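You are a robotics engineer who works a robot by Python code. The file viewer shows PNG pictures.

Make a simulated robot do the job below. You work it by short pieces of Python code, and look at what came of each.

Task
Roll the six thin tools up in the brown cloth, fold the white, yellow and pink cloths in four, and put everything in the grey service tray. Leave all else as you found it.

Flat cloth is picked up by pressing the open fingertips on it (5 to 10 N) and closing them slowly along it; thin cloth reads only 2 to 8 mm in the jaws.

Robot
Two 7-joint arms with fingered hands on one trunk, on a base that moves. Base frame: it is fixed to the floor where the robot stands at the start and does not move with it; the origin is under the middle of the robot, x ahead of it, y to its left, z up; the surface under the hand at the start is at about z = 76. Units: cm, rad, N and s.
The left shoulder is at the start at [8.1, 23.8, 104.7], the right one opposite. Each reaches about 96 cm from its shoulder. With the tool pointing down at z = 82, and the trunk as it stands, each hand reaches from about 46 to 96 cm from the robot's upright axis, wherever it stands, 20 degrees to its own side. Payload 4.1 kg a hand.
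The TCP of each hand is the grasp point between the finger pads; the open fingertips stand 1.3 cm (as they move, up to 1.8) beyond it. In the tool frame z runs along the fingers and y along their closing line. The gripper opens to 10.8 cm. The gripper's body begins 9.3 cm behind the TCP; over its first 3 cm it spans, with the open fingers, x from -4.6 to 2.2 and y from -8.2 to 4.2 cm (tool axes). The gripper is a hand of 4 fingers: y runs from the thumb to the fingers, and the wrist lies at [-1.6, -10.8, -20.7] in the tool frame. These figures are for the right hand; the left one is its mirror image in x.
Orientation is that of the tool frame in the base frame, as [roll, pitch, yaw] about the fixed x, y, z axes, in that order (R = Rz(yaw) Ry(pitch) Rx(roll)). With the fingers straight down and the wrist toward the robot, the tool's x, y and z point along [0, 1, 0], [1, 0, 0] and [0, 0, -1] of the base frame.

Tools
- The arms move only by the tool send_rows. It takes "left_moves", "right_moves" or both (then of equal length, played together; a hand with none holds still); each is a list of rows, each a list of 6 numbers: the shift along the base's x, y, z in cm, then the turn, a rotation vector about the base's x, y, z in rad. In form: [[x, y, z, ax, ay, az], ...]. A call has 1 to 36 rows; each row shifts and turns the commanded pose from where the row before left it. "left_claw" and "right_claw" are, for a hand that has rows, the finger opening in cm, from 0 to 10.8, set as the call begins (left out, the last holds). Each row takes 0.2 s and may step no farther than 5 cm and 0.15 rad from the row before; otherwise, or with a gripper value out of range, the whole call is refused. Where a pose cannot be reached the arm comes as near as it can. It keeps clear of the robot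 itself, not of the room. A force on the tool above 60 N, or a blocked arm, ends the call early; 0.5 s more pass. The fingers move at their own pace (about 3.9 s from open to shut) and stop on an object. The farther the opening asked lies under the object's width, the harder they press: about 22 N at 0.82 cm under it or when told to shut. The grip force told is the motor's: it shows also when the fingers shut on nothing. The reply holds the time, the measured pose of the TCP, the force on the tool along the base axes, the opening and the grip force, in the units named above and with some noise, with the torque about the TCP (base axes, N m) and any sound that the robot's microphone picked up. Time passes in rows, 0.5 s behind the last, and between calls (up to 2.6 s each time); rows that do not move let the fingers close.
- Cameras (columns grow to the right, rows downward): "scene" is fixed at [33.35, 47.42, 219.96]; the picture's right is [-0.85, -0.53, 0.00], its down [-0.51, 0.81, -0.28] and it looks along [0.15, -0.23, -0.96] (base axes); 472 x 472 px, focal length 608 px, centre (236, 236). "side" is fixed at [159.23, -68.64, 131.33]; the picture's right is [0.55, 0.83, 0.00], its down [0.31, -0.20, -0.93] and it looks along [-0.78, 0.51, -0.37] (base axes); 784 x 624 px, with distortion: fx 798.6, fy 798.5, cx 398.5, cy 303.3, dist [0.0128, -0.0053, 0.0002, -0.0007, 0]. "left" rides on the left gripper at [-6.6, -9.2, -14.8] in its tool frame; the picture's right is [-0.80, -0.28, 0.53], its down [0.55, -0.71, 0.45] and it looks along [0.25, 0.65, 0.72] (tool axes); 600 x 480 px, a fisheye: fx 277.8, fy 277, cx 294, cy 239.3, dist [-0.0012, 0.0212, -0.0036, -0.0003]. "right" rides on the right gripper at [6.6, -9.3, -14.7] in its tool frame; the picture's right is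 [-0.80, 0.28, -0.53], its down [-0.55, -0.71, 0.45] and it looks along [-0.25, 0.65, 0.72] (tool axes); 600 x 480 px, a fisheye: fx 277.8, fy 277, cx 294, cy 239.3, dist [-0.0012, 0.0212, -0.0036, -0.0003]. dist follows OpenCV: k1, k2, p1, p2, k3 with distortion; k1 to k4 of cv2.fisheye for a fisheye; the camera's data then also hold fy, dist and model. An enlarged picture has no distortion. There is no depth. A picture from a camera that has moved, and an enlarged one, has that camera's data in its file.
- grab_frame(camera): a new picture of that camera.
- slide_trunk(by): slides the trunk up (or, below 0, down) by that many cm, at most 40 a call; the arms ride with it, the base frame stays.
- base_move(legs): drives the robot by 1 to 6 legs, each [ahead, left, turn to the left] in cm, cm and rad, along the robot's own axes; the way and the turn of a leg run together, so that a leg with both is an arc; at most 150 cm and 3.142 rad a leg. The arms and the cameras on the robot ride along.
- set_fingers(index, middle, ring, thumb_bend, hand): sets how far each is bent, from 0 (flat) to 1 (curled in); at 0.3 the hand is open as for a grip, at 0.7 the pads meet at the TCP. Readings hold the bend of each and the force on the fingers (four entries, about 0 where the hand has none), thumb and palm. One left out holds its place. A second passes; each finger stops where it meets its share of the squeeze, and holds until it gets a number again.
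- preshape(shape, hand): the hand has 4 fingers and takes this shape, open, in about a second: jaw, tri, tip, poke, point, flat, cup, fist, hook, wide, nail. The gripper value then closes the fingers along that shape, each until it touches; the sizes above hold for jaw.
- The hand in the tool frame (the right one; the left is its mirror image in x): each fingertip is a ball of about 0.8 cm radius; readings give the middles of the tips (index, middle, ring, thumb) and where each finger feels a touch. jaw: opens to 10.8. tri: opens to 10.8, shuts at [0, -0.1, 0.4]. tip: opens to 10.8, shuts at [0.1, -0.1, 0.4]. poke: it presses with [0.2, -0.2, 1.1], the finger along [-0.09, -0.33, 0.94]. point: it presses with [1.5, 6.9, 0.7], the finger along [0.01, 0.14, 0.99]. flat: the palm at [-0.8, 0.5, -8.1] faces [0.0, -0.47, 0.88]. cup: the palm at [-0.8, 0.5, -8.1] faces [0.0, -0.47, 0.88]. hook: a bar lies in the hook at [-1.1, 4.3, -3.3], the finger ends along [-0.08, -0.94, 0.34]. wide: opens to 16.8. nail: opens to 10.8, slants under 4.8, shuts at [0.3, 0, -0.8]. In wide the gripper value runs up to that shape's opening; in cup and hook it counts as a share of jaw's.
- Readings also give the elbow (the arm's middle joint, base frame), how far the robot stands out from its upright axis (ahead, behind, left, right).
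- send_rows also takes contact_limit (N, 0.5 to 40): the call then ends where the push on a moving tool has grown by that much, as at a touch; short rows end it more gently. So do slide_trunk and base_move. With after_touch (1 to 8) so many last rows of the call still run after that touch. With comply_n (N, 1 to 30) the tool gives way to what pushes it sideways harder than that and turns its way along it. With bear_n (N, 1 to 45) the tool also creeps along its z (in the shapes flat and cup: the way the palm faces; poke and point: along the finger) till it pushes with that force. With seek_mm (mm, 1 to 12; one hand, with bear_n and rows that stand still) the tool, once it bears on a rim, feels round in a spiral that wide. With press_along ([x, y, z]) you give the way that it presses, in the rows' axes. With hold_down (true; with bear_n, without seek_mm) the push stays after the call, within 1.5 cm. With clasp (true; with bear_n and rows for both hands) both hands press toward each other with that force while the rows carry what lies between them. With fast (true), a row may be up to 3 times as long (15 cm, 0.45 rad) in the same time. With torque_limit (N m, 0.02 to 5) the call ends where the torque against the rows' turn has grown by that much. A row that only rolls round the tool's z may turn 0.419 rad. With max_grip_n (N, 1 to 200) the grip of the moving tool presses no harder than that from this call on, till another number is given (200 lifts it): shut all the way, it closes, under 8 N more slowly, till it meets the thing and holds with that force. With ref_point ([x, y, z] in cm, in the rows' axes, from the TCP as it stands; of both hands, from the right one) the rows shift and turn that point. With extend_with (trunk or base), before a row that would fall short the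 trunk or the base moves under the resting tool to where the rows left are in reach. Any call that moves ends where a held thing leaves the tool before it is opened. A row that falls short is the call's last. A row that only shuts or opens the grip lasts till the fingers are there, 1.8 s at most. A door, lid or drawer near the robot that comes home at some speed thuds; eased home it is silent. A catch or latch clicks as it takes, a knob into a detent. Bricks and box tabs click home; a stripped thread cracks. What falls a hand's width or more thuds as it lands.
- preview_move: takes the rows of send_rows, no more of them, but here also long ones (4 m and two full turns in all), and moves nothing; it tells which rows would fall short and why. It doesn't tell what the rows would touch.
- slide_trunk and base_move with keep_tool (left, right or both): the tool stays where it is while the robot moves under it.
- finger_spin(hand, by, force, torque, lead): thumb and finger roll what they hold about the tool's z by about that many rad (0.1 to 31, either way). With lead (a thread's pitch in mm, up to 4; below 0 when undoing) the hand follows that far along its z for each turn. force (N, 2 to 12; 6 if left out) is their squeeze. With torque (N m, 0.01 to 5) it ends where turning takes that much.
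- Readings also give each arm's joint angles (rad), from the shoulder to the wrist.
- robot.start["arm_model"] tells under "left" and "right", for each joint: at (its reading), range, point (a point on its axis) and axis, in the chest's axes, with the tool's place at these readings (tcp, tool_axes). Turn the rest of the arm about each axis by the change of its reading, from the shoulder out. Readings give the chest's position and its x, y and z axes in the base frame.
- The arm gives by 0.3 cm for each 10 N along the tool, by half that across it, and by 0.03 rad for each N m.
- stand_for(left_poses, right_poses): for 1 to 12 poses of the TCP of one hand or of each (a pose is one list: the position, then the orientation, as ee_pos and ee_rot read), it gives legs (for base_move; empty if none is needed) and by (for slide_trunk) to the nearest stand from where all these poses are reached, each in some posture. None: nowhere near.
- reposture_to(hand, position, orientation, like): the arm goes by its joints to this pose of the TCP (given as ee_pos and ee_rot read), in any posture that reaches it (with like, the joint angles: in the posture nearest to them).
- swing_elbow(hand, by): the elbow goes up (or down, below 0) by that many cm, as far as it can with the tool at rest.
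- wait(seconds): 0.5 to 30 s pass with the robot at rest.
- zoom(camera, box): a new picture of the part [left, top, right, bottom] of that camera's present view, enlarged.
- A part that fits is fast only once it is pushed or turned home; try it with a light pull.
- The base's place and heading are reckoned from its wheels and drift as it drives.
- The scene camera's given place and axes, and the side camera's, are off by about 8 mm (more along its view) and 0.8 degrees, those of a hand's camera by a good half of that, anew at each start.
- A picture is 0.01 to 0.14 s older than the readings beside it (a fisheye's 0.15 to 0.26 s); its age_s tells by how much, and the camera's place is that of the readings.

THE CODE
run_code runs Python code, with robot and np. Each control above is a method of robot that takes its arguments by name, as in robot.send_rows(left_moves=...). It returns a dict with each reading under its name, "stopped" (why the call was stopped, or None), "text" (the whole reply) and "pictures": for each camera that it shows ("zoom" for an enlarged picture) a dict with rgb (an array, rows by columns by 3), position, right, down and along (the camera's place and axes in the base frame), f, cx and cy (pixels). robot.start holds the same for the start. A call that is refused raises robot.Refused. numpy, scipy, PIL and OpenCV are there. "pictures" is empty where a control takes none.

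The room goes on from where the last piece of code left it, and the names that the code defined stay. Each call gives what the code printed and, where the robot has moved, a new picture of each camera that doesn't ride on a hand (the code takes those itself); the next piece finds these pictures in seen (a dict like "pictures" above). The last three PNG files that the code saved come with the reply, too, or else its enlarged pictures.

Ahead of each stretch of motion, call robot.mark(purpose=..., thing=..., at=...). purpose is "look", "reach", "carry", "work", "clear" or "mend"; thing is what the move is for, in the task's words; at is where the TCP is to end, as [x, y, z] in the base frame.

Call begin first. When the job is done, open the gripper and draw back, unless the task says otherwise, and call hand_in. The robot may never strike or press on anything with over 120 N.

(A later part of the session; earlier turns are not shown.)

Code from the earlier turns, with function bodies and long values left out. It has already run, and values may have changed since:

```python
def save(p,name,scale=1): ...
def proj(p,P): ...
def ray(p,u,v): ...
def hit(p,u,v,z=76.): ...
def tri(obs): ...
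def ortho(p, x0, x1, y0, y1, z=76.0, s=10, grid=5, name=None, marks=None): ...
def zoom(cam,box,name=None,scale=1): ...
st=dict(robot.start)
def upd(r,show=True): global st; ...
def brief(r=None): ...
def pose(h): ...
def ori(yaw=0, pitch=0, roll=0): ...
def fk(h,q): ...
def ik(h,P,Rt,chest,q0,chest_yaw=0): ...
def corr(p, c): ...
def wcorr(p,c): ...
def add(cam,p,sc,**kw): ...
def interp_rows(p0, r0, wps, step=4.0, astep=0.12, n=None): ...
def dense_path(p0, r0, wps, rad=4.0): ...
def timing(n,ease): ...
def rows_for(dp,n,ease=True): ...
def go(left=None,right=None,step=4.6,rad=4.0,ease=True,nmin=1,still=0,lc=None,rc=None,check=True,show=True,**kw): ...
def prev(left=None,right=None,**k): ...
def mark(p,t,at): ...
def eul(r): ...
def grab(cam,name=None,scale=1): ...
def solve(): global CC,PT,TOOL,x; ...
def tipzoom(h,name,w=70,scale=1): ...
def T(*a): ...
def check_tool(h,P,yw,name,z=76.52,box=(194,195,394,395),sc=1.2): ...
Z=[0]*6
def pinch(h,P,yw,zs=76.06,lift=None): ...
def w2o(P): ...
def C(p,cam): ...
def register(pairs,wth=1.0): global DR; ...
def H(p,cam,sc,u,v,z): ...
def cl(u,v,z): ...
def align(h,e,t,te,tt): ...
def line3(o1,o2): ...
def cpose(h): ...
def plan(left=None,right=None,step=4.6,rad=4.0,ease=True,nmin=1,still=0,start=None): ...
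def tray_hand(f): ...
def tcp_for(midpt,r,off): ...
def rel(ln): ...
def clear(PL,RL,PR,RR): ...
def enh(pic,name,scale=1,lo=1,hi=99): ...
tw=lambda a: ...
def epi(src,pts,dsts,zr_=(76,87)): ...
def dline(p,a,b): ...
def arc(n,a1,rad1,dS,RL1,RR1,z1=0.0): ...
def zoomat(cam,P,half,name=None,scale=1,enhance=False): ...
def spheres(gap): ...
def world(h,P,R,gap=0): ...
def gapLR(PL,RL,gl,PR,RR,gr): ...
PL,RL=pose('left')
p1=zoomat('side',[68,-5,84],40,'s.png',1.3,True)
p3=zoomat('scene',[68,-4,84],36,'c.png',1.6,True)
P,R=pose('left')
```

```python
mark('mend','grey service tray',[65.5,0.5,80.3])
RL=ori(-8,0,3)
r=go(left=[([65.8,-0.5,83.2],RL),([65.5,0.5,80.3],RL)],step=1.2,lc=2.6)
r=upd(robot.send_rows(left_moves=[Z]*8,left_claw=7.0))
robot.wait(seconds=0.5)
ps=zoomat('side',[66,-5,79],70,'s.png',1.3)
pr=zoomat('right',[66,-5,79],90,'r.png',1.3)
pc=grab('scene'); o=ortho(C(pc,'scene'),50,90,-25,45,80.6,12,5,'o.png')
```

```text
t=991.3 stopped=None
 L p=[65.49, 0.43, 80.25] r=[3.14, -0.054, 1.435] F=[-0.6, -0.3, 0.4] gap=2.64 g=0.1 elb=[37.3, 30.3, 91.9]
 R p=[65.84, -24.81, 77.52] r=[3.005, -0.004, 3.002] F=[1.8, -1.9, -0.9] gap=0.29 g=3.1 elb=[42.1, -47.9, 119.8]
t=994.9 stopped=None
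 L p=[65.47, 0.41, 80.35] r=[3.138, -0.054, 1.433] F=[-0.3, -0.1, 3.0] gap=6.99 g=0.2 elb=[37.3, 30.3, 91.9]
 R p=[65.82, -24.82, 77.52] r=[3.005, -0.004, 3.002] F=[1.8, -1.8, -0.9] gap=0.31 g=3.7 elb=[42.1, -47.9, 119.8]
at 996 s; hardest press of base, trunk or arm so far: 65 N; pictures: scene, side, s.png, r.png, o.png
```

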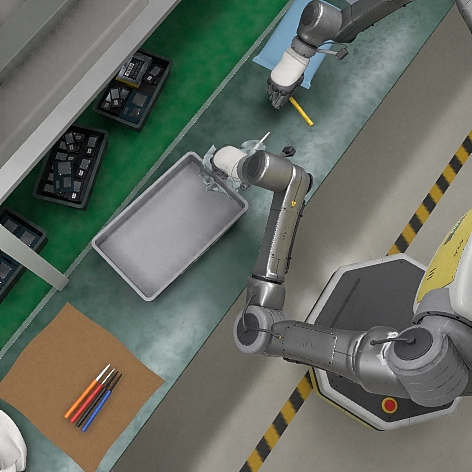

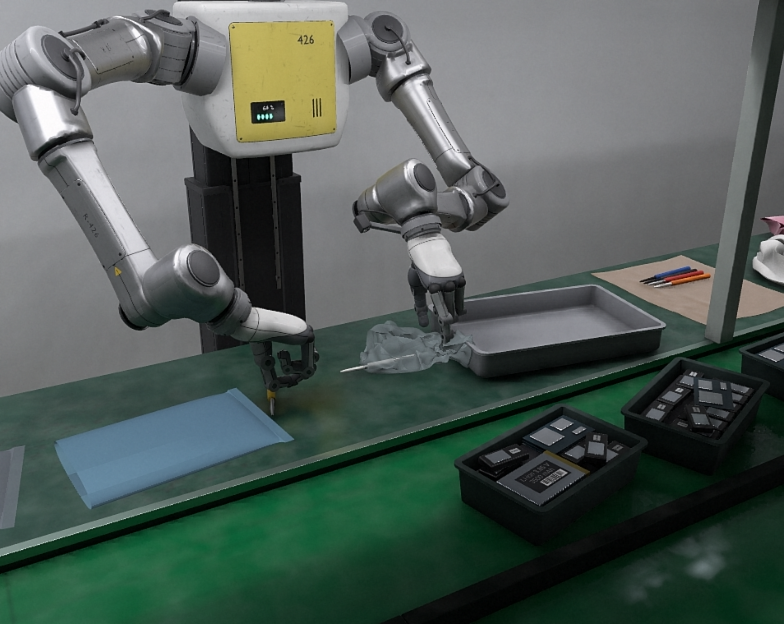

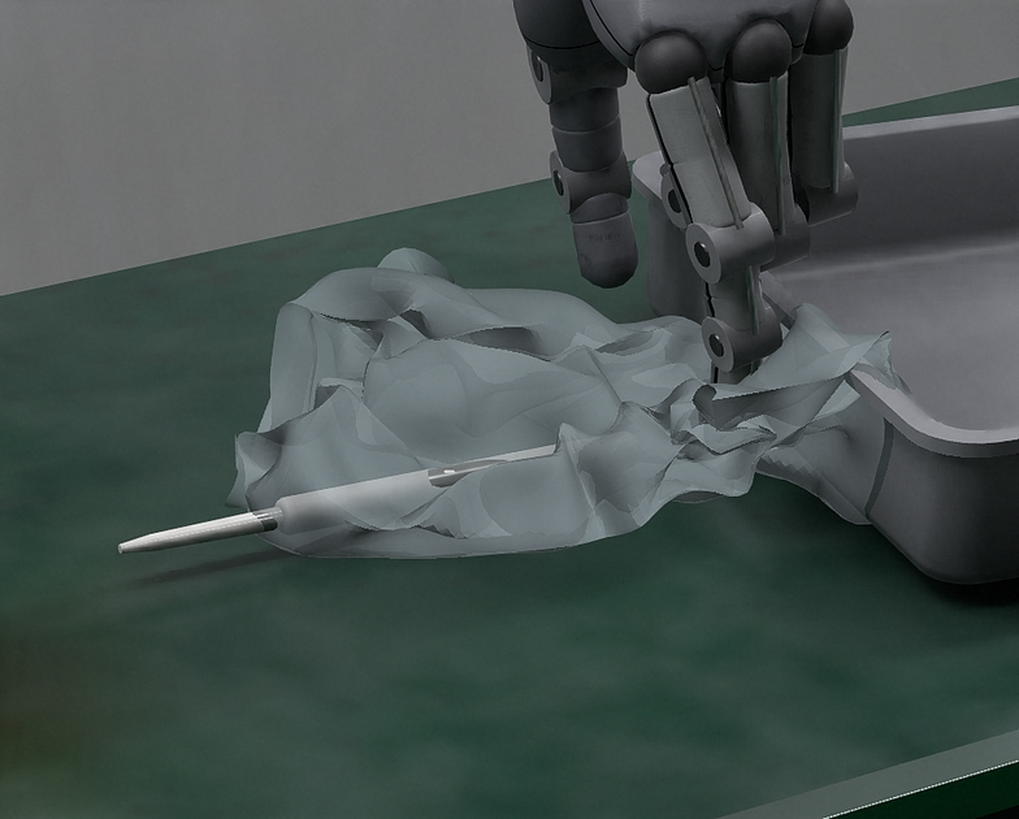

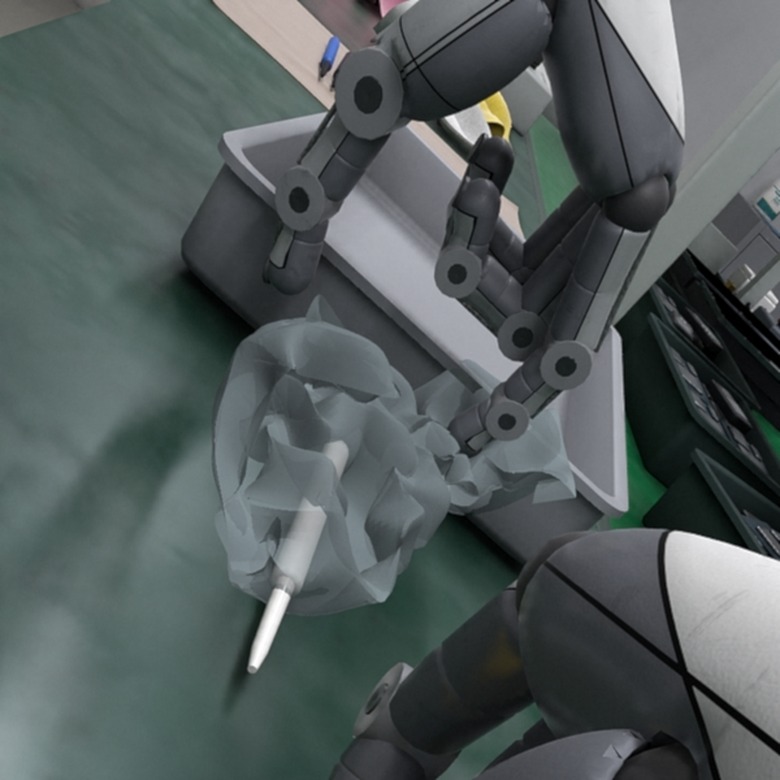

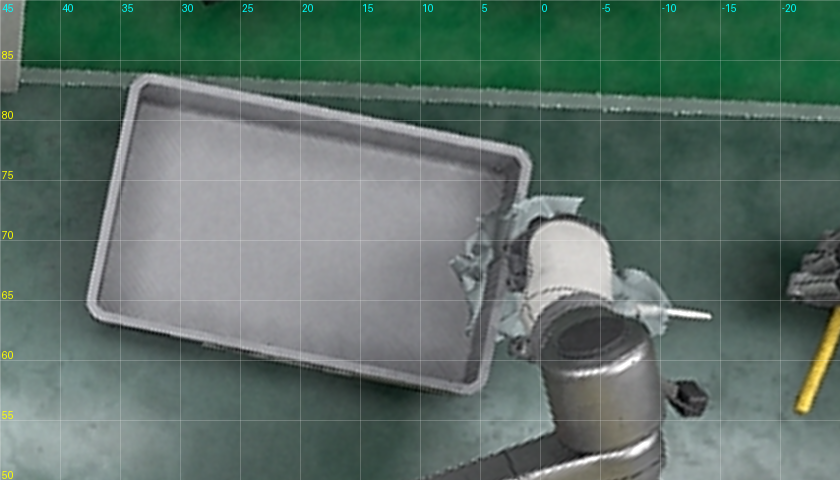

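```python
mark('mend','grey sleeve',[66.2,-0.5,84.5])
r=go(left=[([66.2,0.2,82.0],RL),([66.0,-0.5,84.5],RL)],step=1.0,lc=7.0,still=2)
robot.wait(seconds=0.5)
ps=zoomat('side',[66,-5,79],70,'s.png',1.3)
pr=zoomat('right',[66,-5,79],90,'r.png',1.3)
pl=zoomat('left',[65,-7,77.5],100,'l.png',1.4)
```

```text
t=998.5 stopped=None
 L p=[66.02, -0.43, 84.38] r=[-3.135, -0.051, 1.429] F=[0.2, -0.2, -1.6] gap=7.06 g=0.0 elb=[39.3, 29.4, 93.7]
 R p=[65.84, -24.81, 77.52] r=[3.005, -0.004, 3.002] F=[1.8, -1.8, -1.0] gap=0.51 g=10.3 elb=[42.1, -47.9, 119.8]
at 1000 s; hardest press of base, trunk or arm so far: 65 N; pictures: scene, side, s.png, r.png, l.png
```

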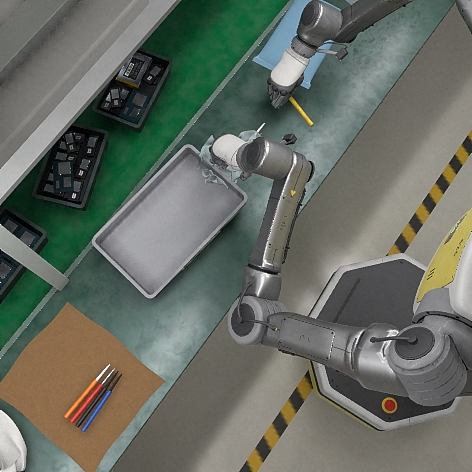

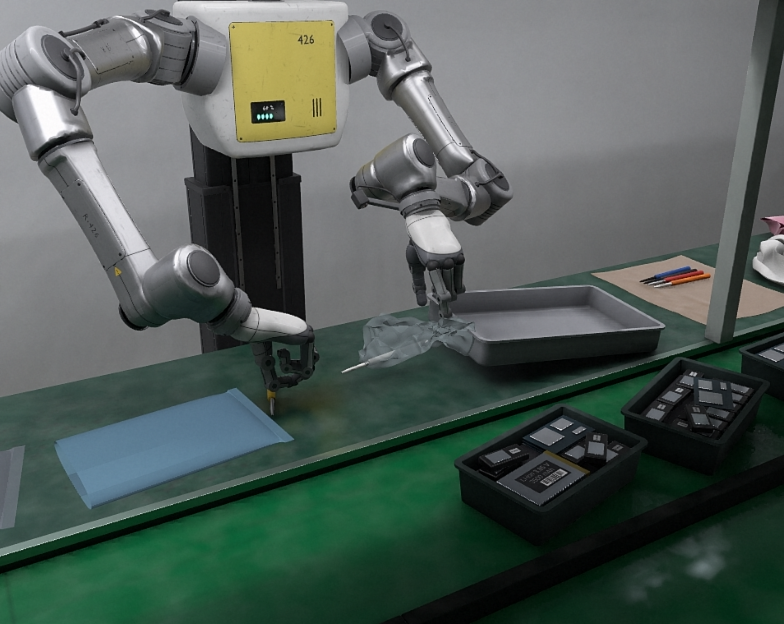

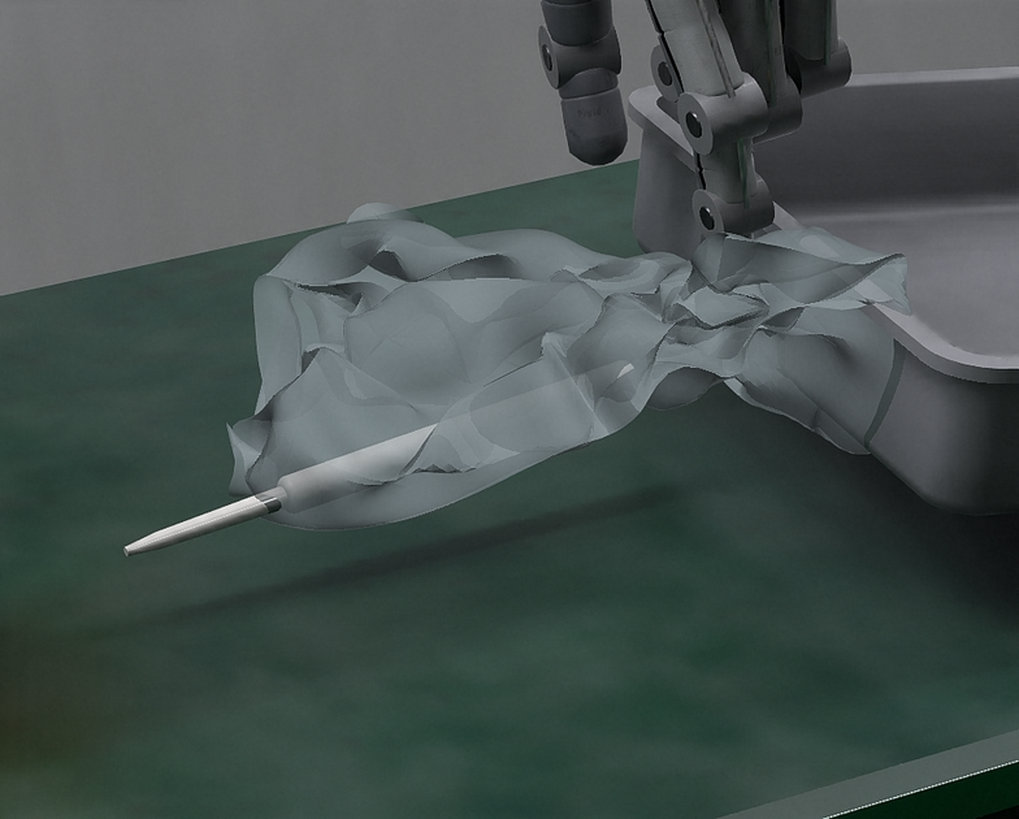

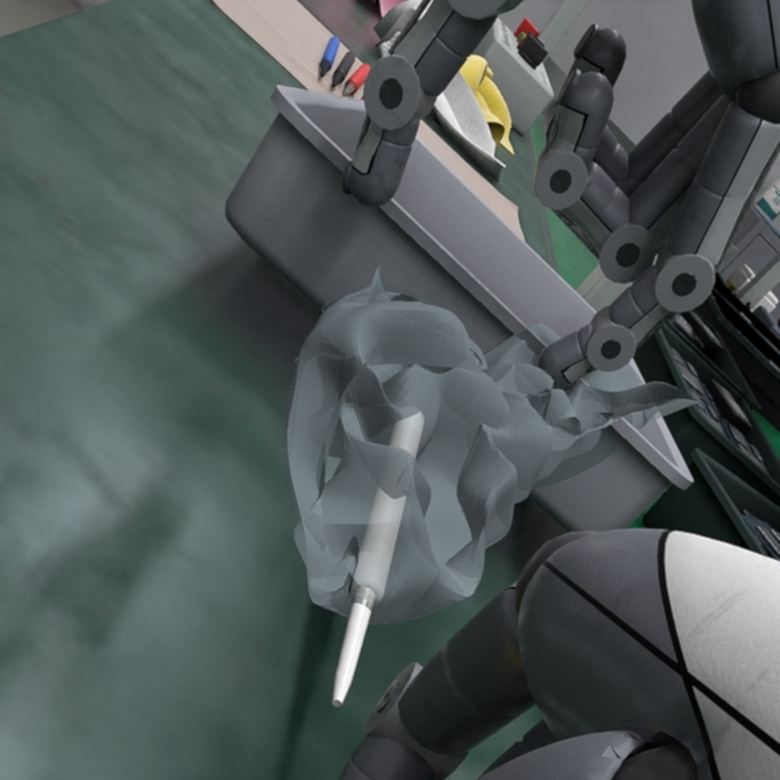

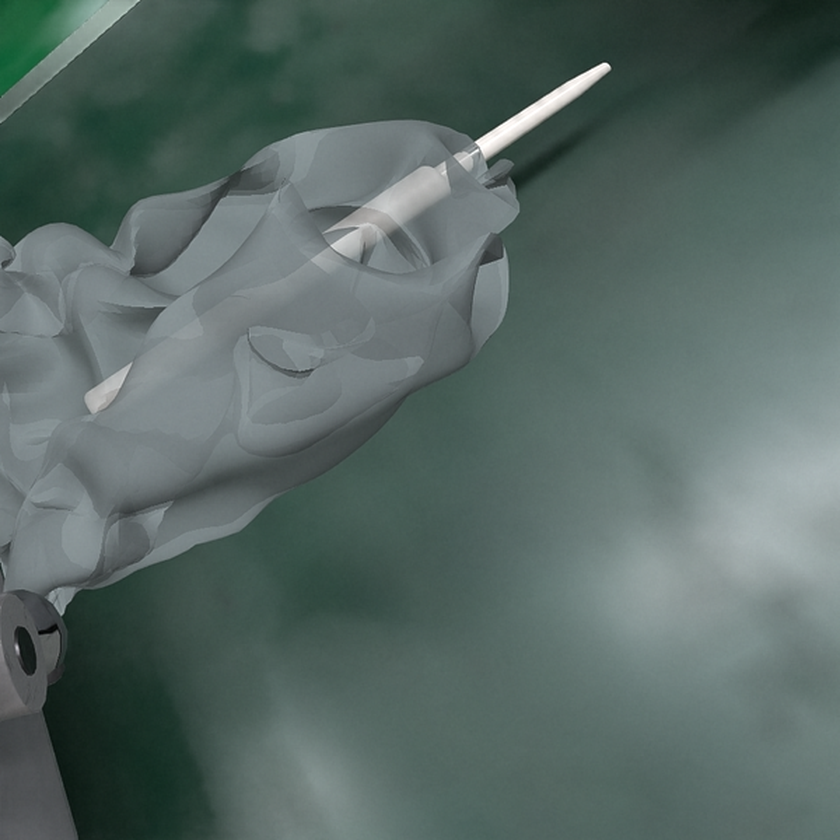

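```python
P,R=pose('left'); tips=P+R.apply(np.array(st['left_fingertips'])); print(np.round(tips,2),st['left_bend'])
p1=zoomat('right',tips[0],28,'r.png',1.3,True)
p2=zoomat('left',tips[0],50,'l.png',1.3,True)
p3=zoomat('side',tips[0],20,'s.png',1.2,True)
```

```text
[[70.16 -1.08 83.9 ]
 [65.73  0.29 89.49]
 [65.57  2.07 90.6 ]
 [61.73  0.6  84.18]] [0.44, 0.93, 0.95, 0.45]
at 1004 s; hardest press of base, trunk or arm so far: 65 N; pictures: r.png, l.png, s.png
```

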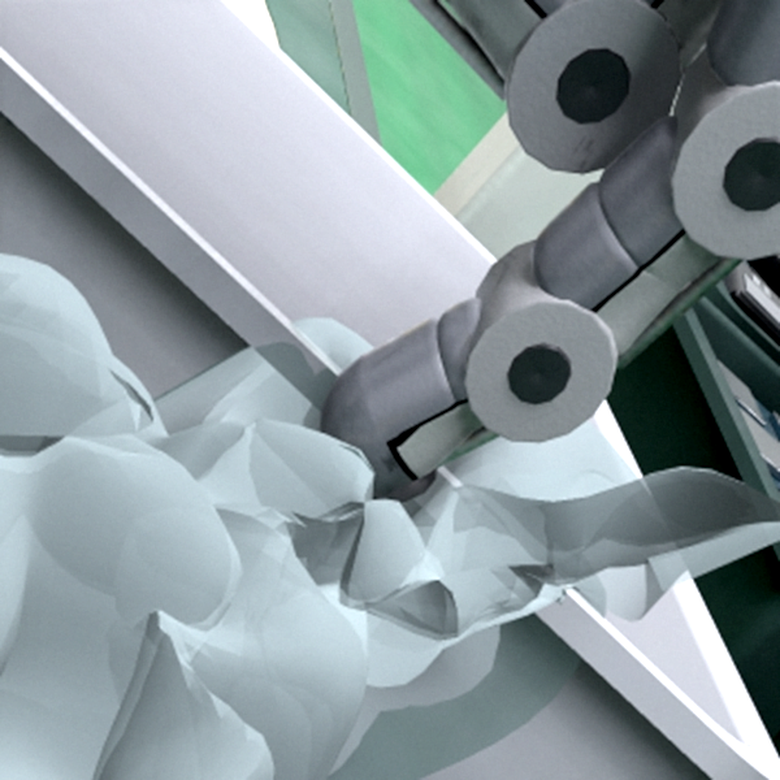

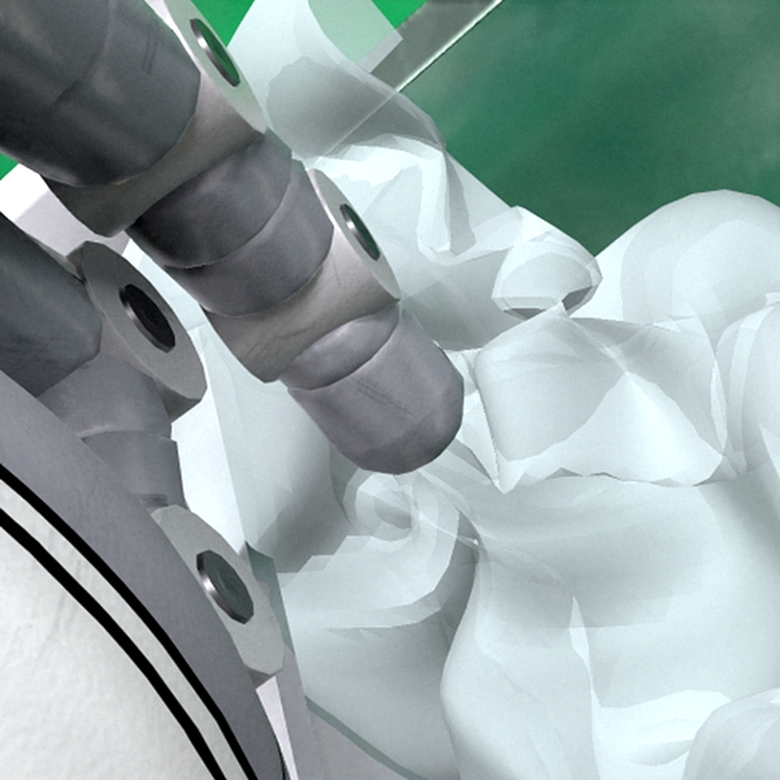

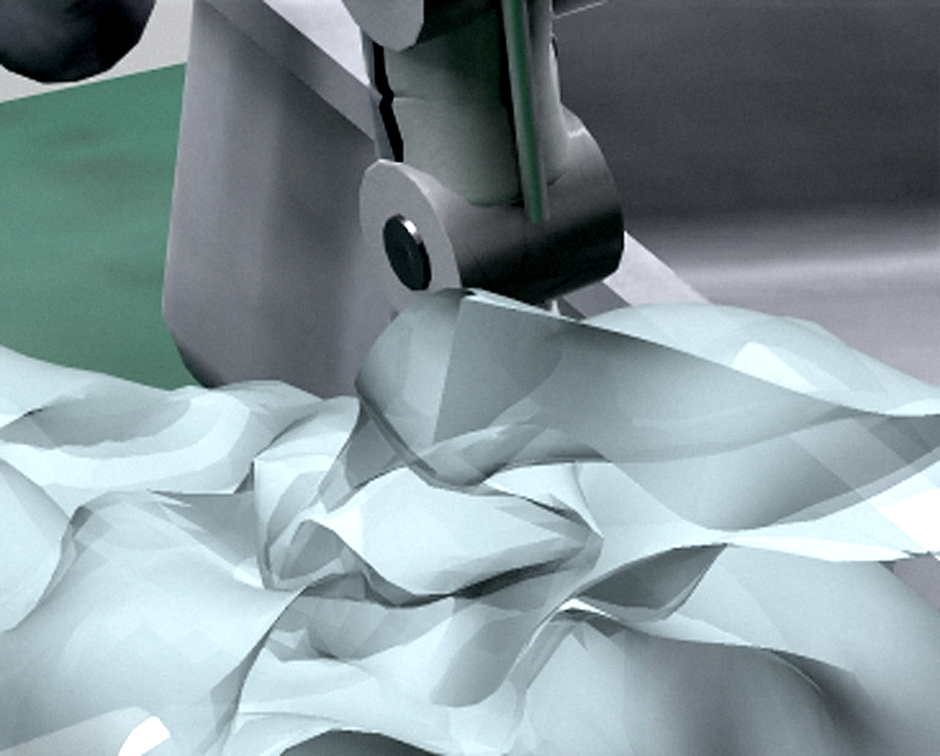

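```python
mark('mend','grey sleeve (film at the silver tool)',[63,-13,82])
Rr=ori(82,-10,0)
r=go(left=[([66.0,-0.3,81.0],ori(-8,0,-4))],right=[([64.5,-22.5,81.0],Rr),([63.5,-17.5,82.0],Rr)],step=2.0,lc=7.0,rc=3.0,still=1)
robot.wait(seconds=0.5)
ps=zoomat('side',[64,-8,77.5],45,'s.png',1.3,True)
pr=zoomat('right',[64,-9,77.5],70,'r.png',1.3,True)
pl=zoomat('left',[64,-8,77.5],80,'l.png',1.4,True)
```

```text
t=1006.8 stopped=None
 L p=[66.04, -0.36, 81.12] r=[3.14, 0.07, 1.431] F=[-0.1, 0.0, 3.3] gap=7.02 g=0.0 elb=[36.8, 30.8, 91.6]
 R p=[63.38, -17.52, 82.06] r=[2.971, 0.0, 3.002] F=[1.2, -0.9, -0.2] gap=3.06 g=0.0 elb=[42.1, -47.8, 122.6]
at 1009 s; hardest press of base, trunk or arm so far: 65 N; pictures: scene, side, s.png, r.png, l.png
```

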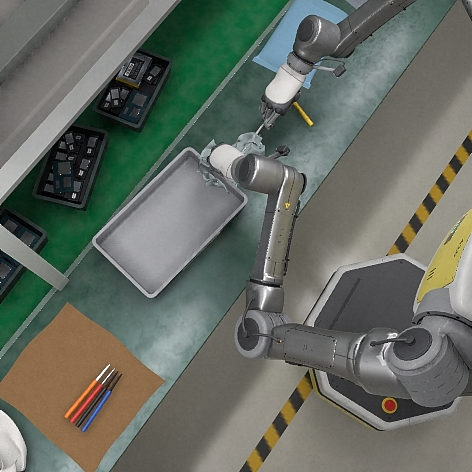

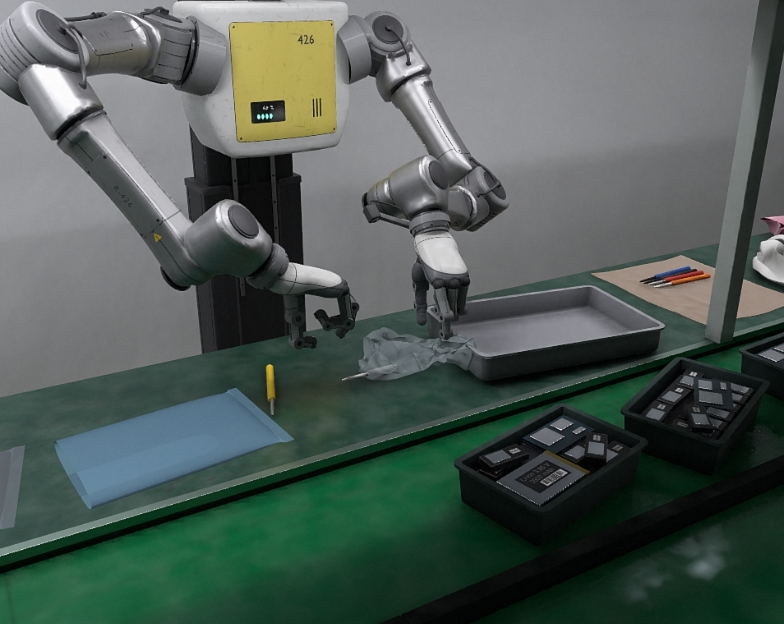

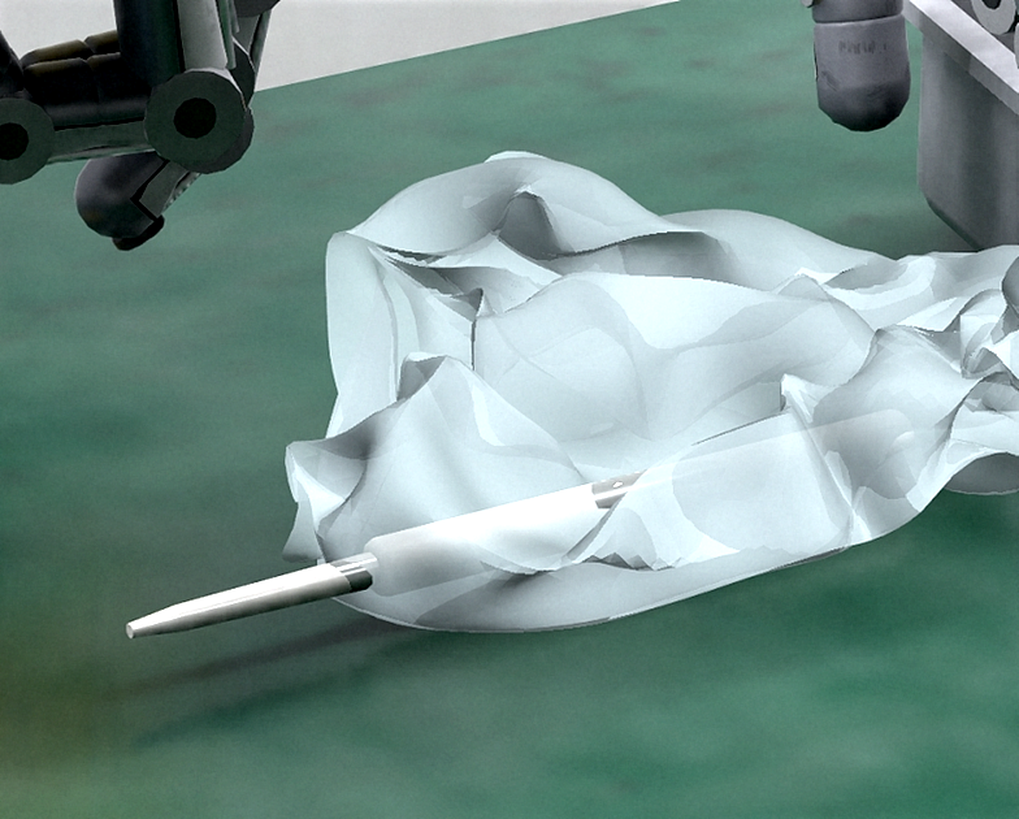

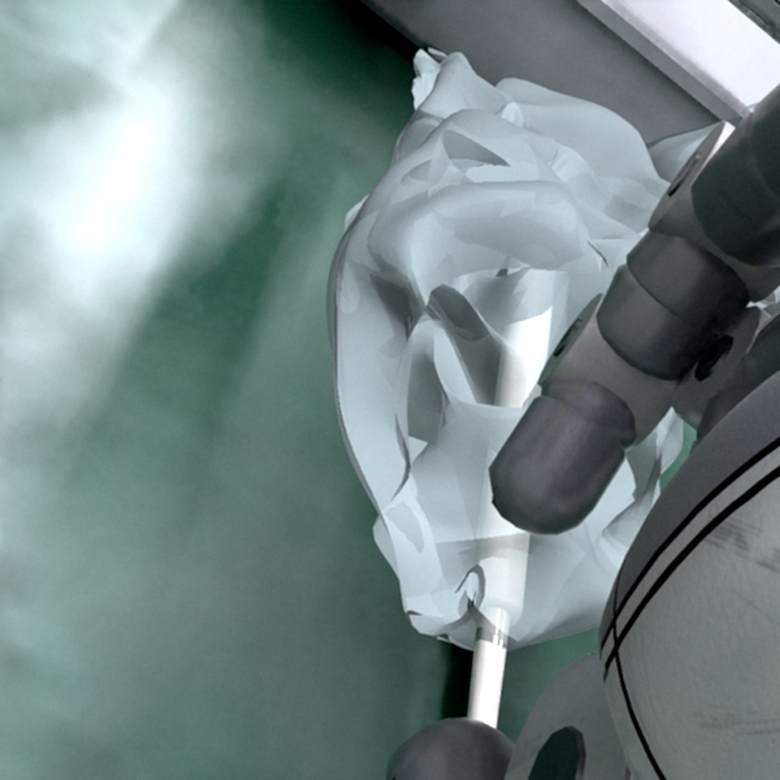

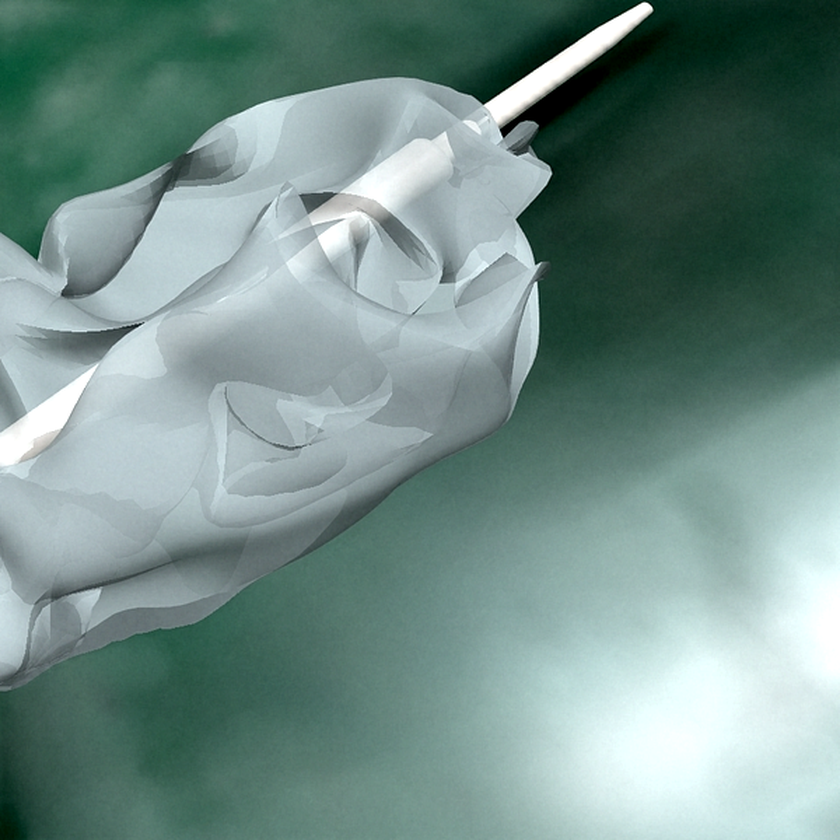

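```python
tip,e=T(('side',ps,1.3,131,630),('left',pl,1.4,648,7)); print('tip',tip,e)
sh,e=T(('side',ps,1.3,376,566),('left',pl,1.4,440,153),('right',pr,1.3,497,608)); print('sh',sh,e)
d=(sh-tip)/np.linalg.norm(sh-tip); print(d,np.linalg.norm(sh-tip),'rear',tip+15*d)
print('lobe a',T(('side',ps,1.3,287,447),('left',pl,1.4,550,172),('right',pr,1.3,405,612)))
print('lobe b',T(('side',ps,1.3,283,555),('left',pl,1.4,533,128),('right',pr,1.3,440,640)))
print('lobe c',T(('left',pl,1.4,546,266),('right',pr,1.3,375,525)))
```

```text
tip [ 66.81 -17.05  77.11] [0.02 0.02]
sh [ 66.88 -12.52  77.11] [0.04 0.05 0.03]
[0.01545069 0.99988063 0.        ] 4.530540806570449 rear [67.04176041 -2.05179054 77.11      ]
lobe a (array([ 64.82, -13.28,  77.97]), array([0.62, 0.2 , 0.71]))
lobe b (array([ 65.93, -13.78,  77.24]), array([0.08, 0.17, 0.18]))
lobe c (array([ 64.02, -12.09,  77.15]), array([0.13, 0.13]))
at 1009 s; hardest press of base, trunk or arm so far: 65 N; pictures: none, as the robot has not moved
```

```python
Rr=ori(87,-8,0)
PL,RL=pose('left'); print(gapLR(PL,RL,7,np.array([65.35,-12.6,76.2]),Rr,3.0),gapLR(PL,RL,7,np.array([65.35,-12.8,81]),Rr,3.0))
mark('mend','grey sleeve (film at the silver tool)',[65.35,-12.6,76.2])
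r=go(right=[([65.3,-13.0,80.8],Rr),([65.35,-12.7,78.4],Rr),([65.35,-12.6,76.5],Rr)],rc=3.0,step=1.5)
r=upd(robot.send_rows(right_moves=[Z]*9,right_claw=0,max_grip_n=25,bear_n=5))
print(st['right_fingertips'])
robot.wait(seconds=0.5)
ps=zoomat('side',[65,-8,77.5],60,'s.png',1.3)
pl=zoomat('left',[65,-10,77.5],80,'l.png',1.3)
pr=zoomat('right',[65,-11,77],80,'r.png',1.3)
```

```text
(7.0, 0, 2) (7.2, 4, 11)
t=1011.5 stopped=None
 L p=[66.03, -0.34, 81.11] r=[-3.142, 0.07, 1.431] F=[-0.1, -0.1, 2.5] gap=7.0 g=0.1 elb=[36.8, 30.8, 91.6]
 R p=[65.34, -12.51, 76.61] r=[2.993, 0.0, 3.089] F=[0.2, -1.6, 0.4] gap=3.05 g=0.1 elb=[45.9, -42.3, 118.0]
t=1016.0 stopped=None
 L p=[66.02, -0.34, 81.12] r=[-3.142, 0.07, 1.431] F=[-0.2, -0.5, 2.2] gap=7.0 g=0.1 elb=[36.8, 30.8, 91.6]
 R p=[65.38, -12.44, 76.36] r=[2.993, 0.0, 3.088] F=[1.7, -0.9, 4.4] gap=0.0 g=21.9 elb=[45.9, -42.2, 117.8]
[[0.26, 0.74, -0.68], [-0.97, -0.27, -6.42], [-2.75, -0.58, -7.08], [0.17, -0.64, -0.94]]
at 1018 s; hardest press of base, trunk or arm so far: 65 N; pictures: scene, side, s.png, l.png, r.png
```

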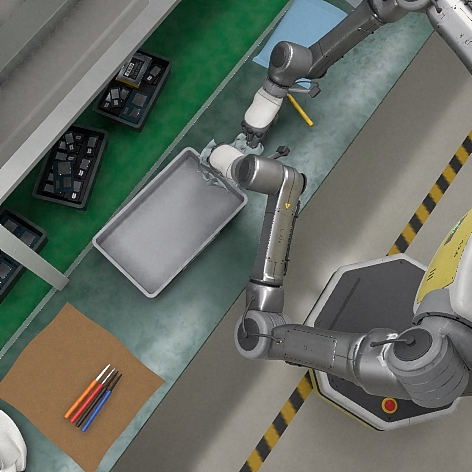

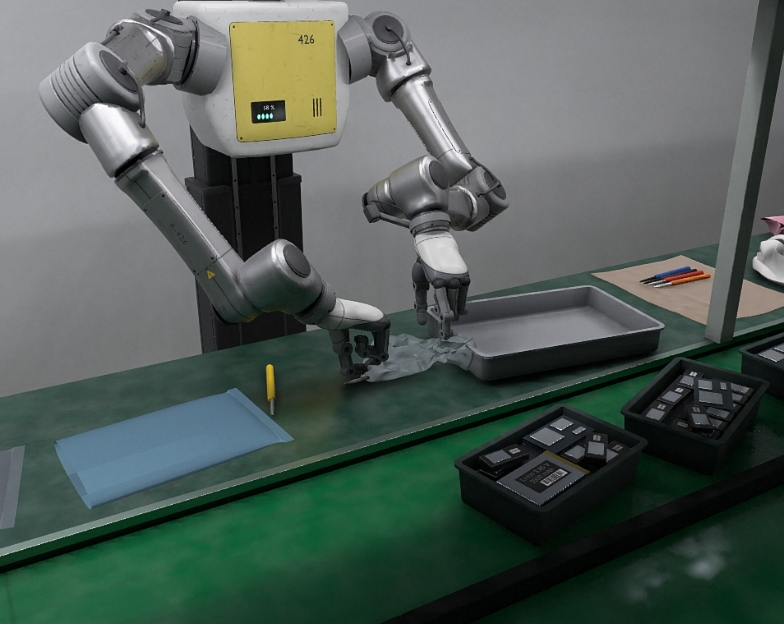

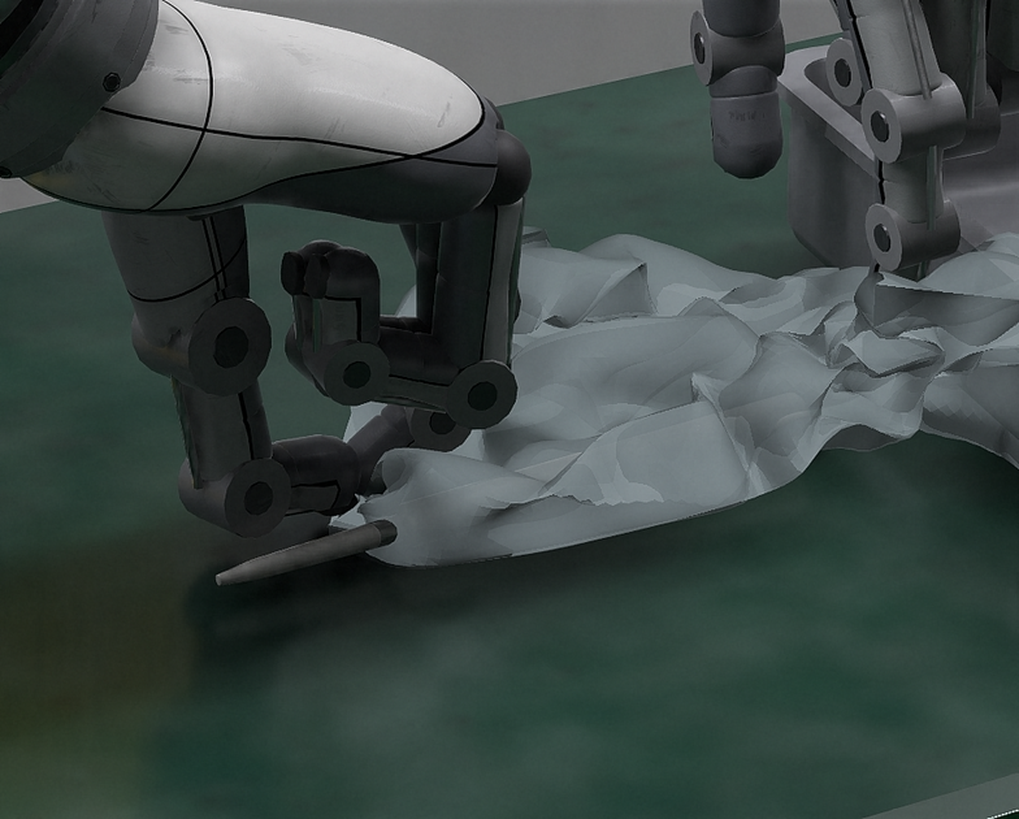

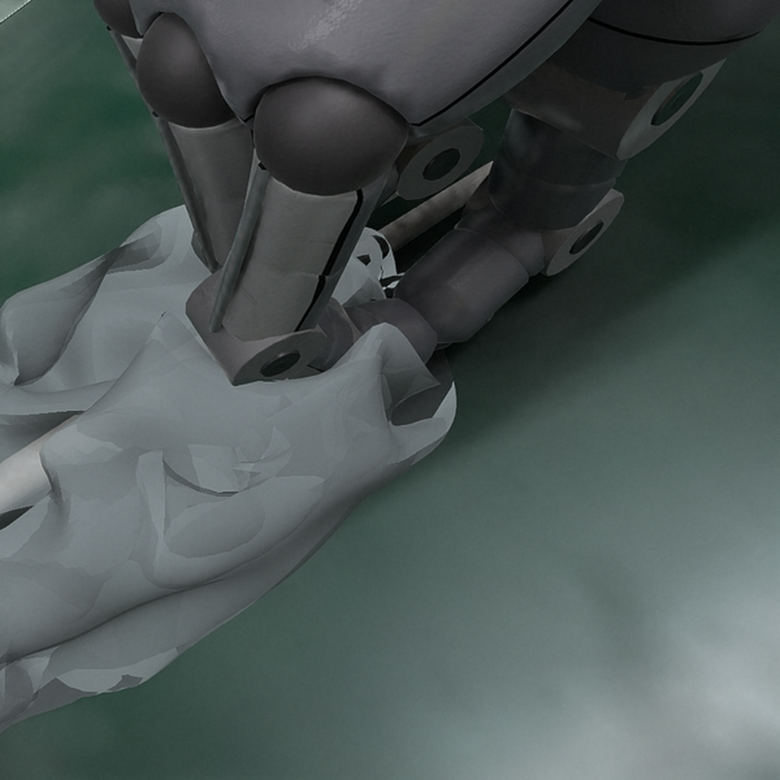

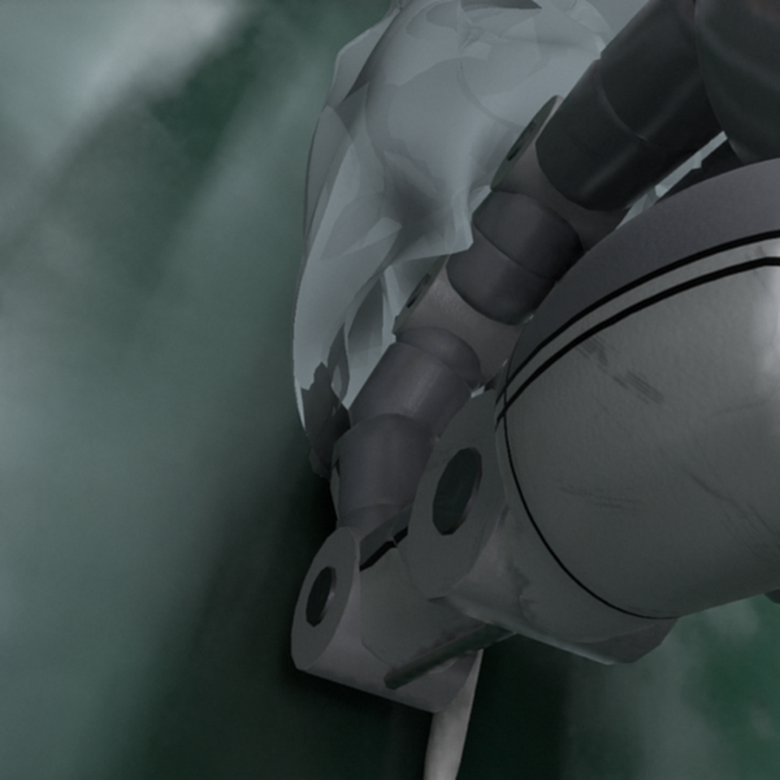

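```python
r=go(right=[([65.35,-13.5,76.6],Rr),([65.35,-16.0,76.9],Rr)],step=0.6,ease=False,still=2,rc=0)
print(st['right_fingertips'],st['left_fingertips'])
robot.wait(seconds=0.5)
ps=zoomat('side',[65,-9,77.5],60,'s.png',1.3)
pl=zoomat('left',[65,-10,77.5],90,'l.png',1.3)
```

```text
t=1022.6 stopped=None
 L p=[66.03, -0.4, 81.11] r=[-3.142, 0.072, 1.428] F=[0.7, -3.5, 2.0] gap=6.98 g=0.1 elb=[36.8, 30.8, 91.6]
 R p=[65.32, -15.95, 76.78] r=[3.005, -0.002, 3.089] F=[1.6, 3.2, 0.1] gap=0.0 g=21.7 elb=[45.0, -43.9, 118.7]
[[0.42, 0.72, -0.62], [-0.97, -0.27, -6.42], [-2.75, -0.58, -7.08], [0.31, -0.46, -1.09]] [[-0.02, 4.32, 0.29], [0.93, -0.42, -5.07], [2.72, -0.84, -6.08], [0.4, -4.39, 0.25]]
at 1024 s; hardest press of base, trunk or arm so far: 65 N; pictures: scene, side, s.png, l.png
```

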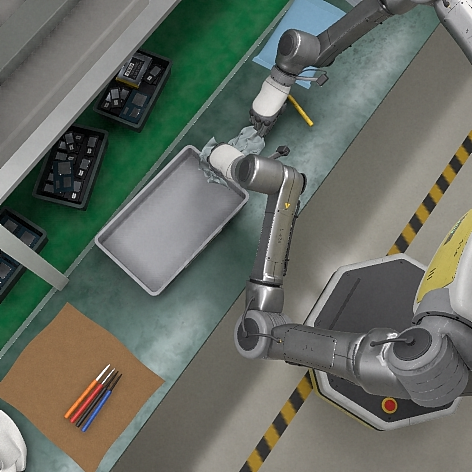

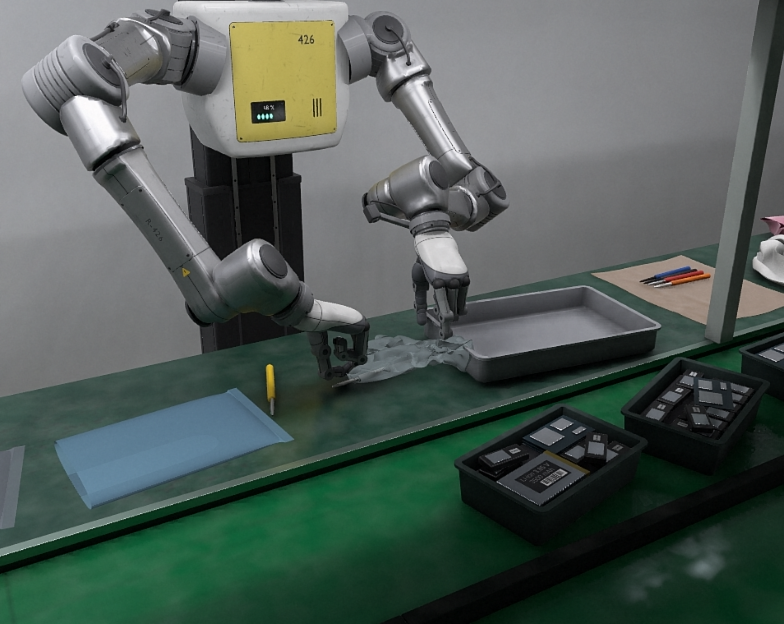

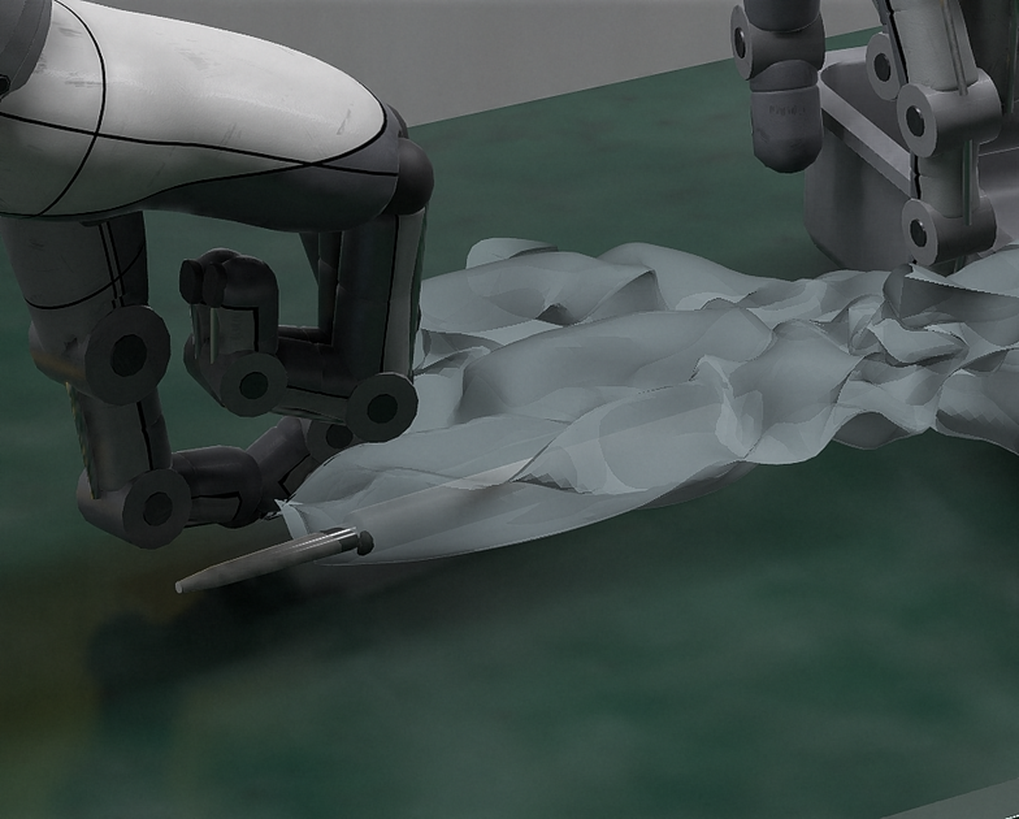

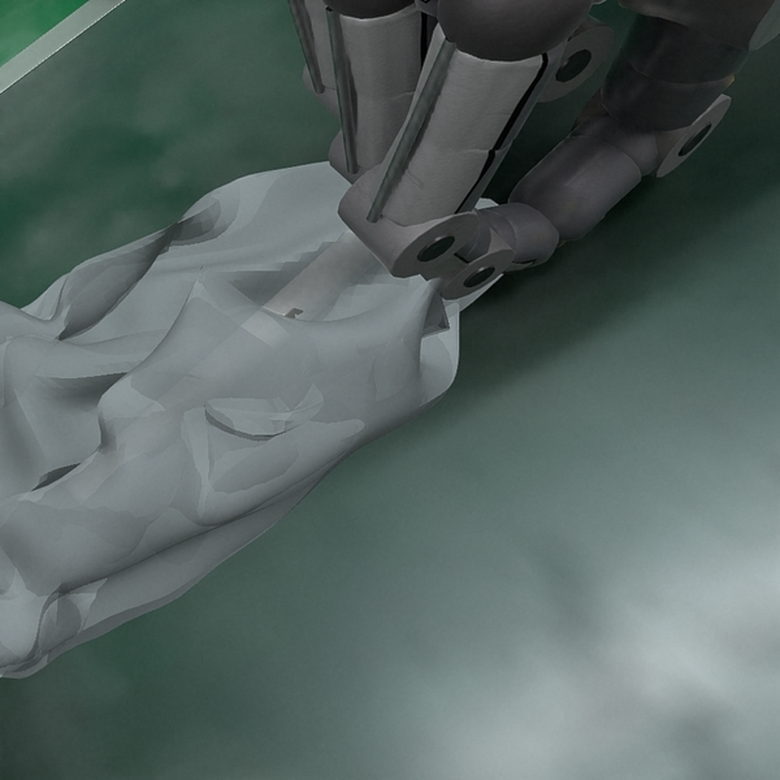

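```python
mark('mend','grey sleeve',[67.5,0.5,83.5])
PR,RR=cpose('right')
r=go(left=[([67.5,0.6,83.2],ori(-8,-12,-10))],right=[(PR,RR)],step=0.7,rad=3,ease=False,lc=10.5,rc=0,still=3)
print(st['right_fingertips'],st['left_fingertips'])
robot.wait(seconds=0.5)
ps=zoomat('side',[66,-5,79],75,'s.png',1.3)
pr=zoomat('right',[68,-3,80],70,'r.png',1.3)
```

```text
t=1025.8 stopped=None
 L p=[67.45, 0.67, 83.12] r=[2.931, 0.169, 1.402] F=[-2.2, -1.7, 0.2] gap=10.11 g=0.1 elb=[34.2, 33.8, 90.2]
 R p=[65.32, -15.96, 76.77] r=[3.005, -0.002, 3.089] F=[1.5, 2.1, 0.1] gap=0.0 g=21.8 elb=[45.0, -43.8, 118.6]
[[0.42, 0.72, -0.62], [-0.97, -0.27, -6.42], [-2.75, -0.58, -7.08], [0.31, -0.46, -1.09]] [[0.01, 5.45, 0.44], [0.93, -0.42, -5.07], [2.72, -0.84, -6.08], [0.64, -5.69, 0.2]]
at 1027 s; hardest press of base, trunk or arm so far: 65 N; pictures: scene, side, s.png, r.png
```

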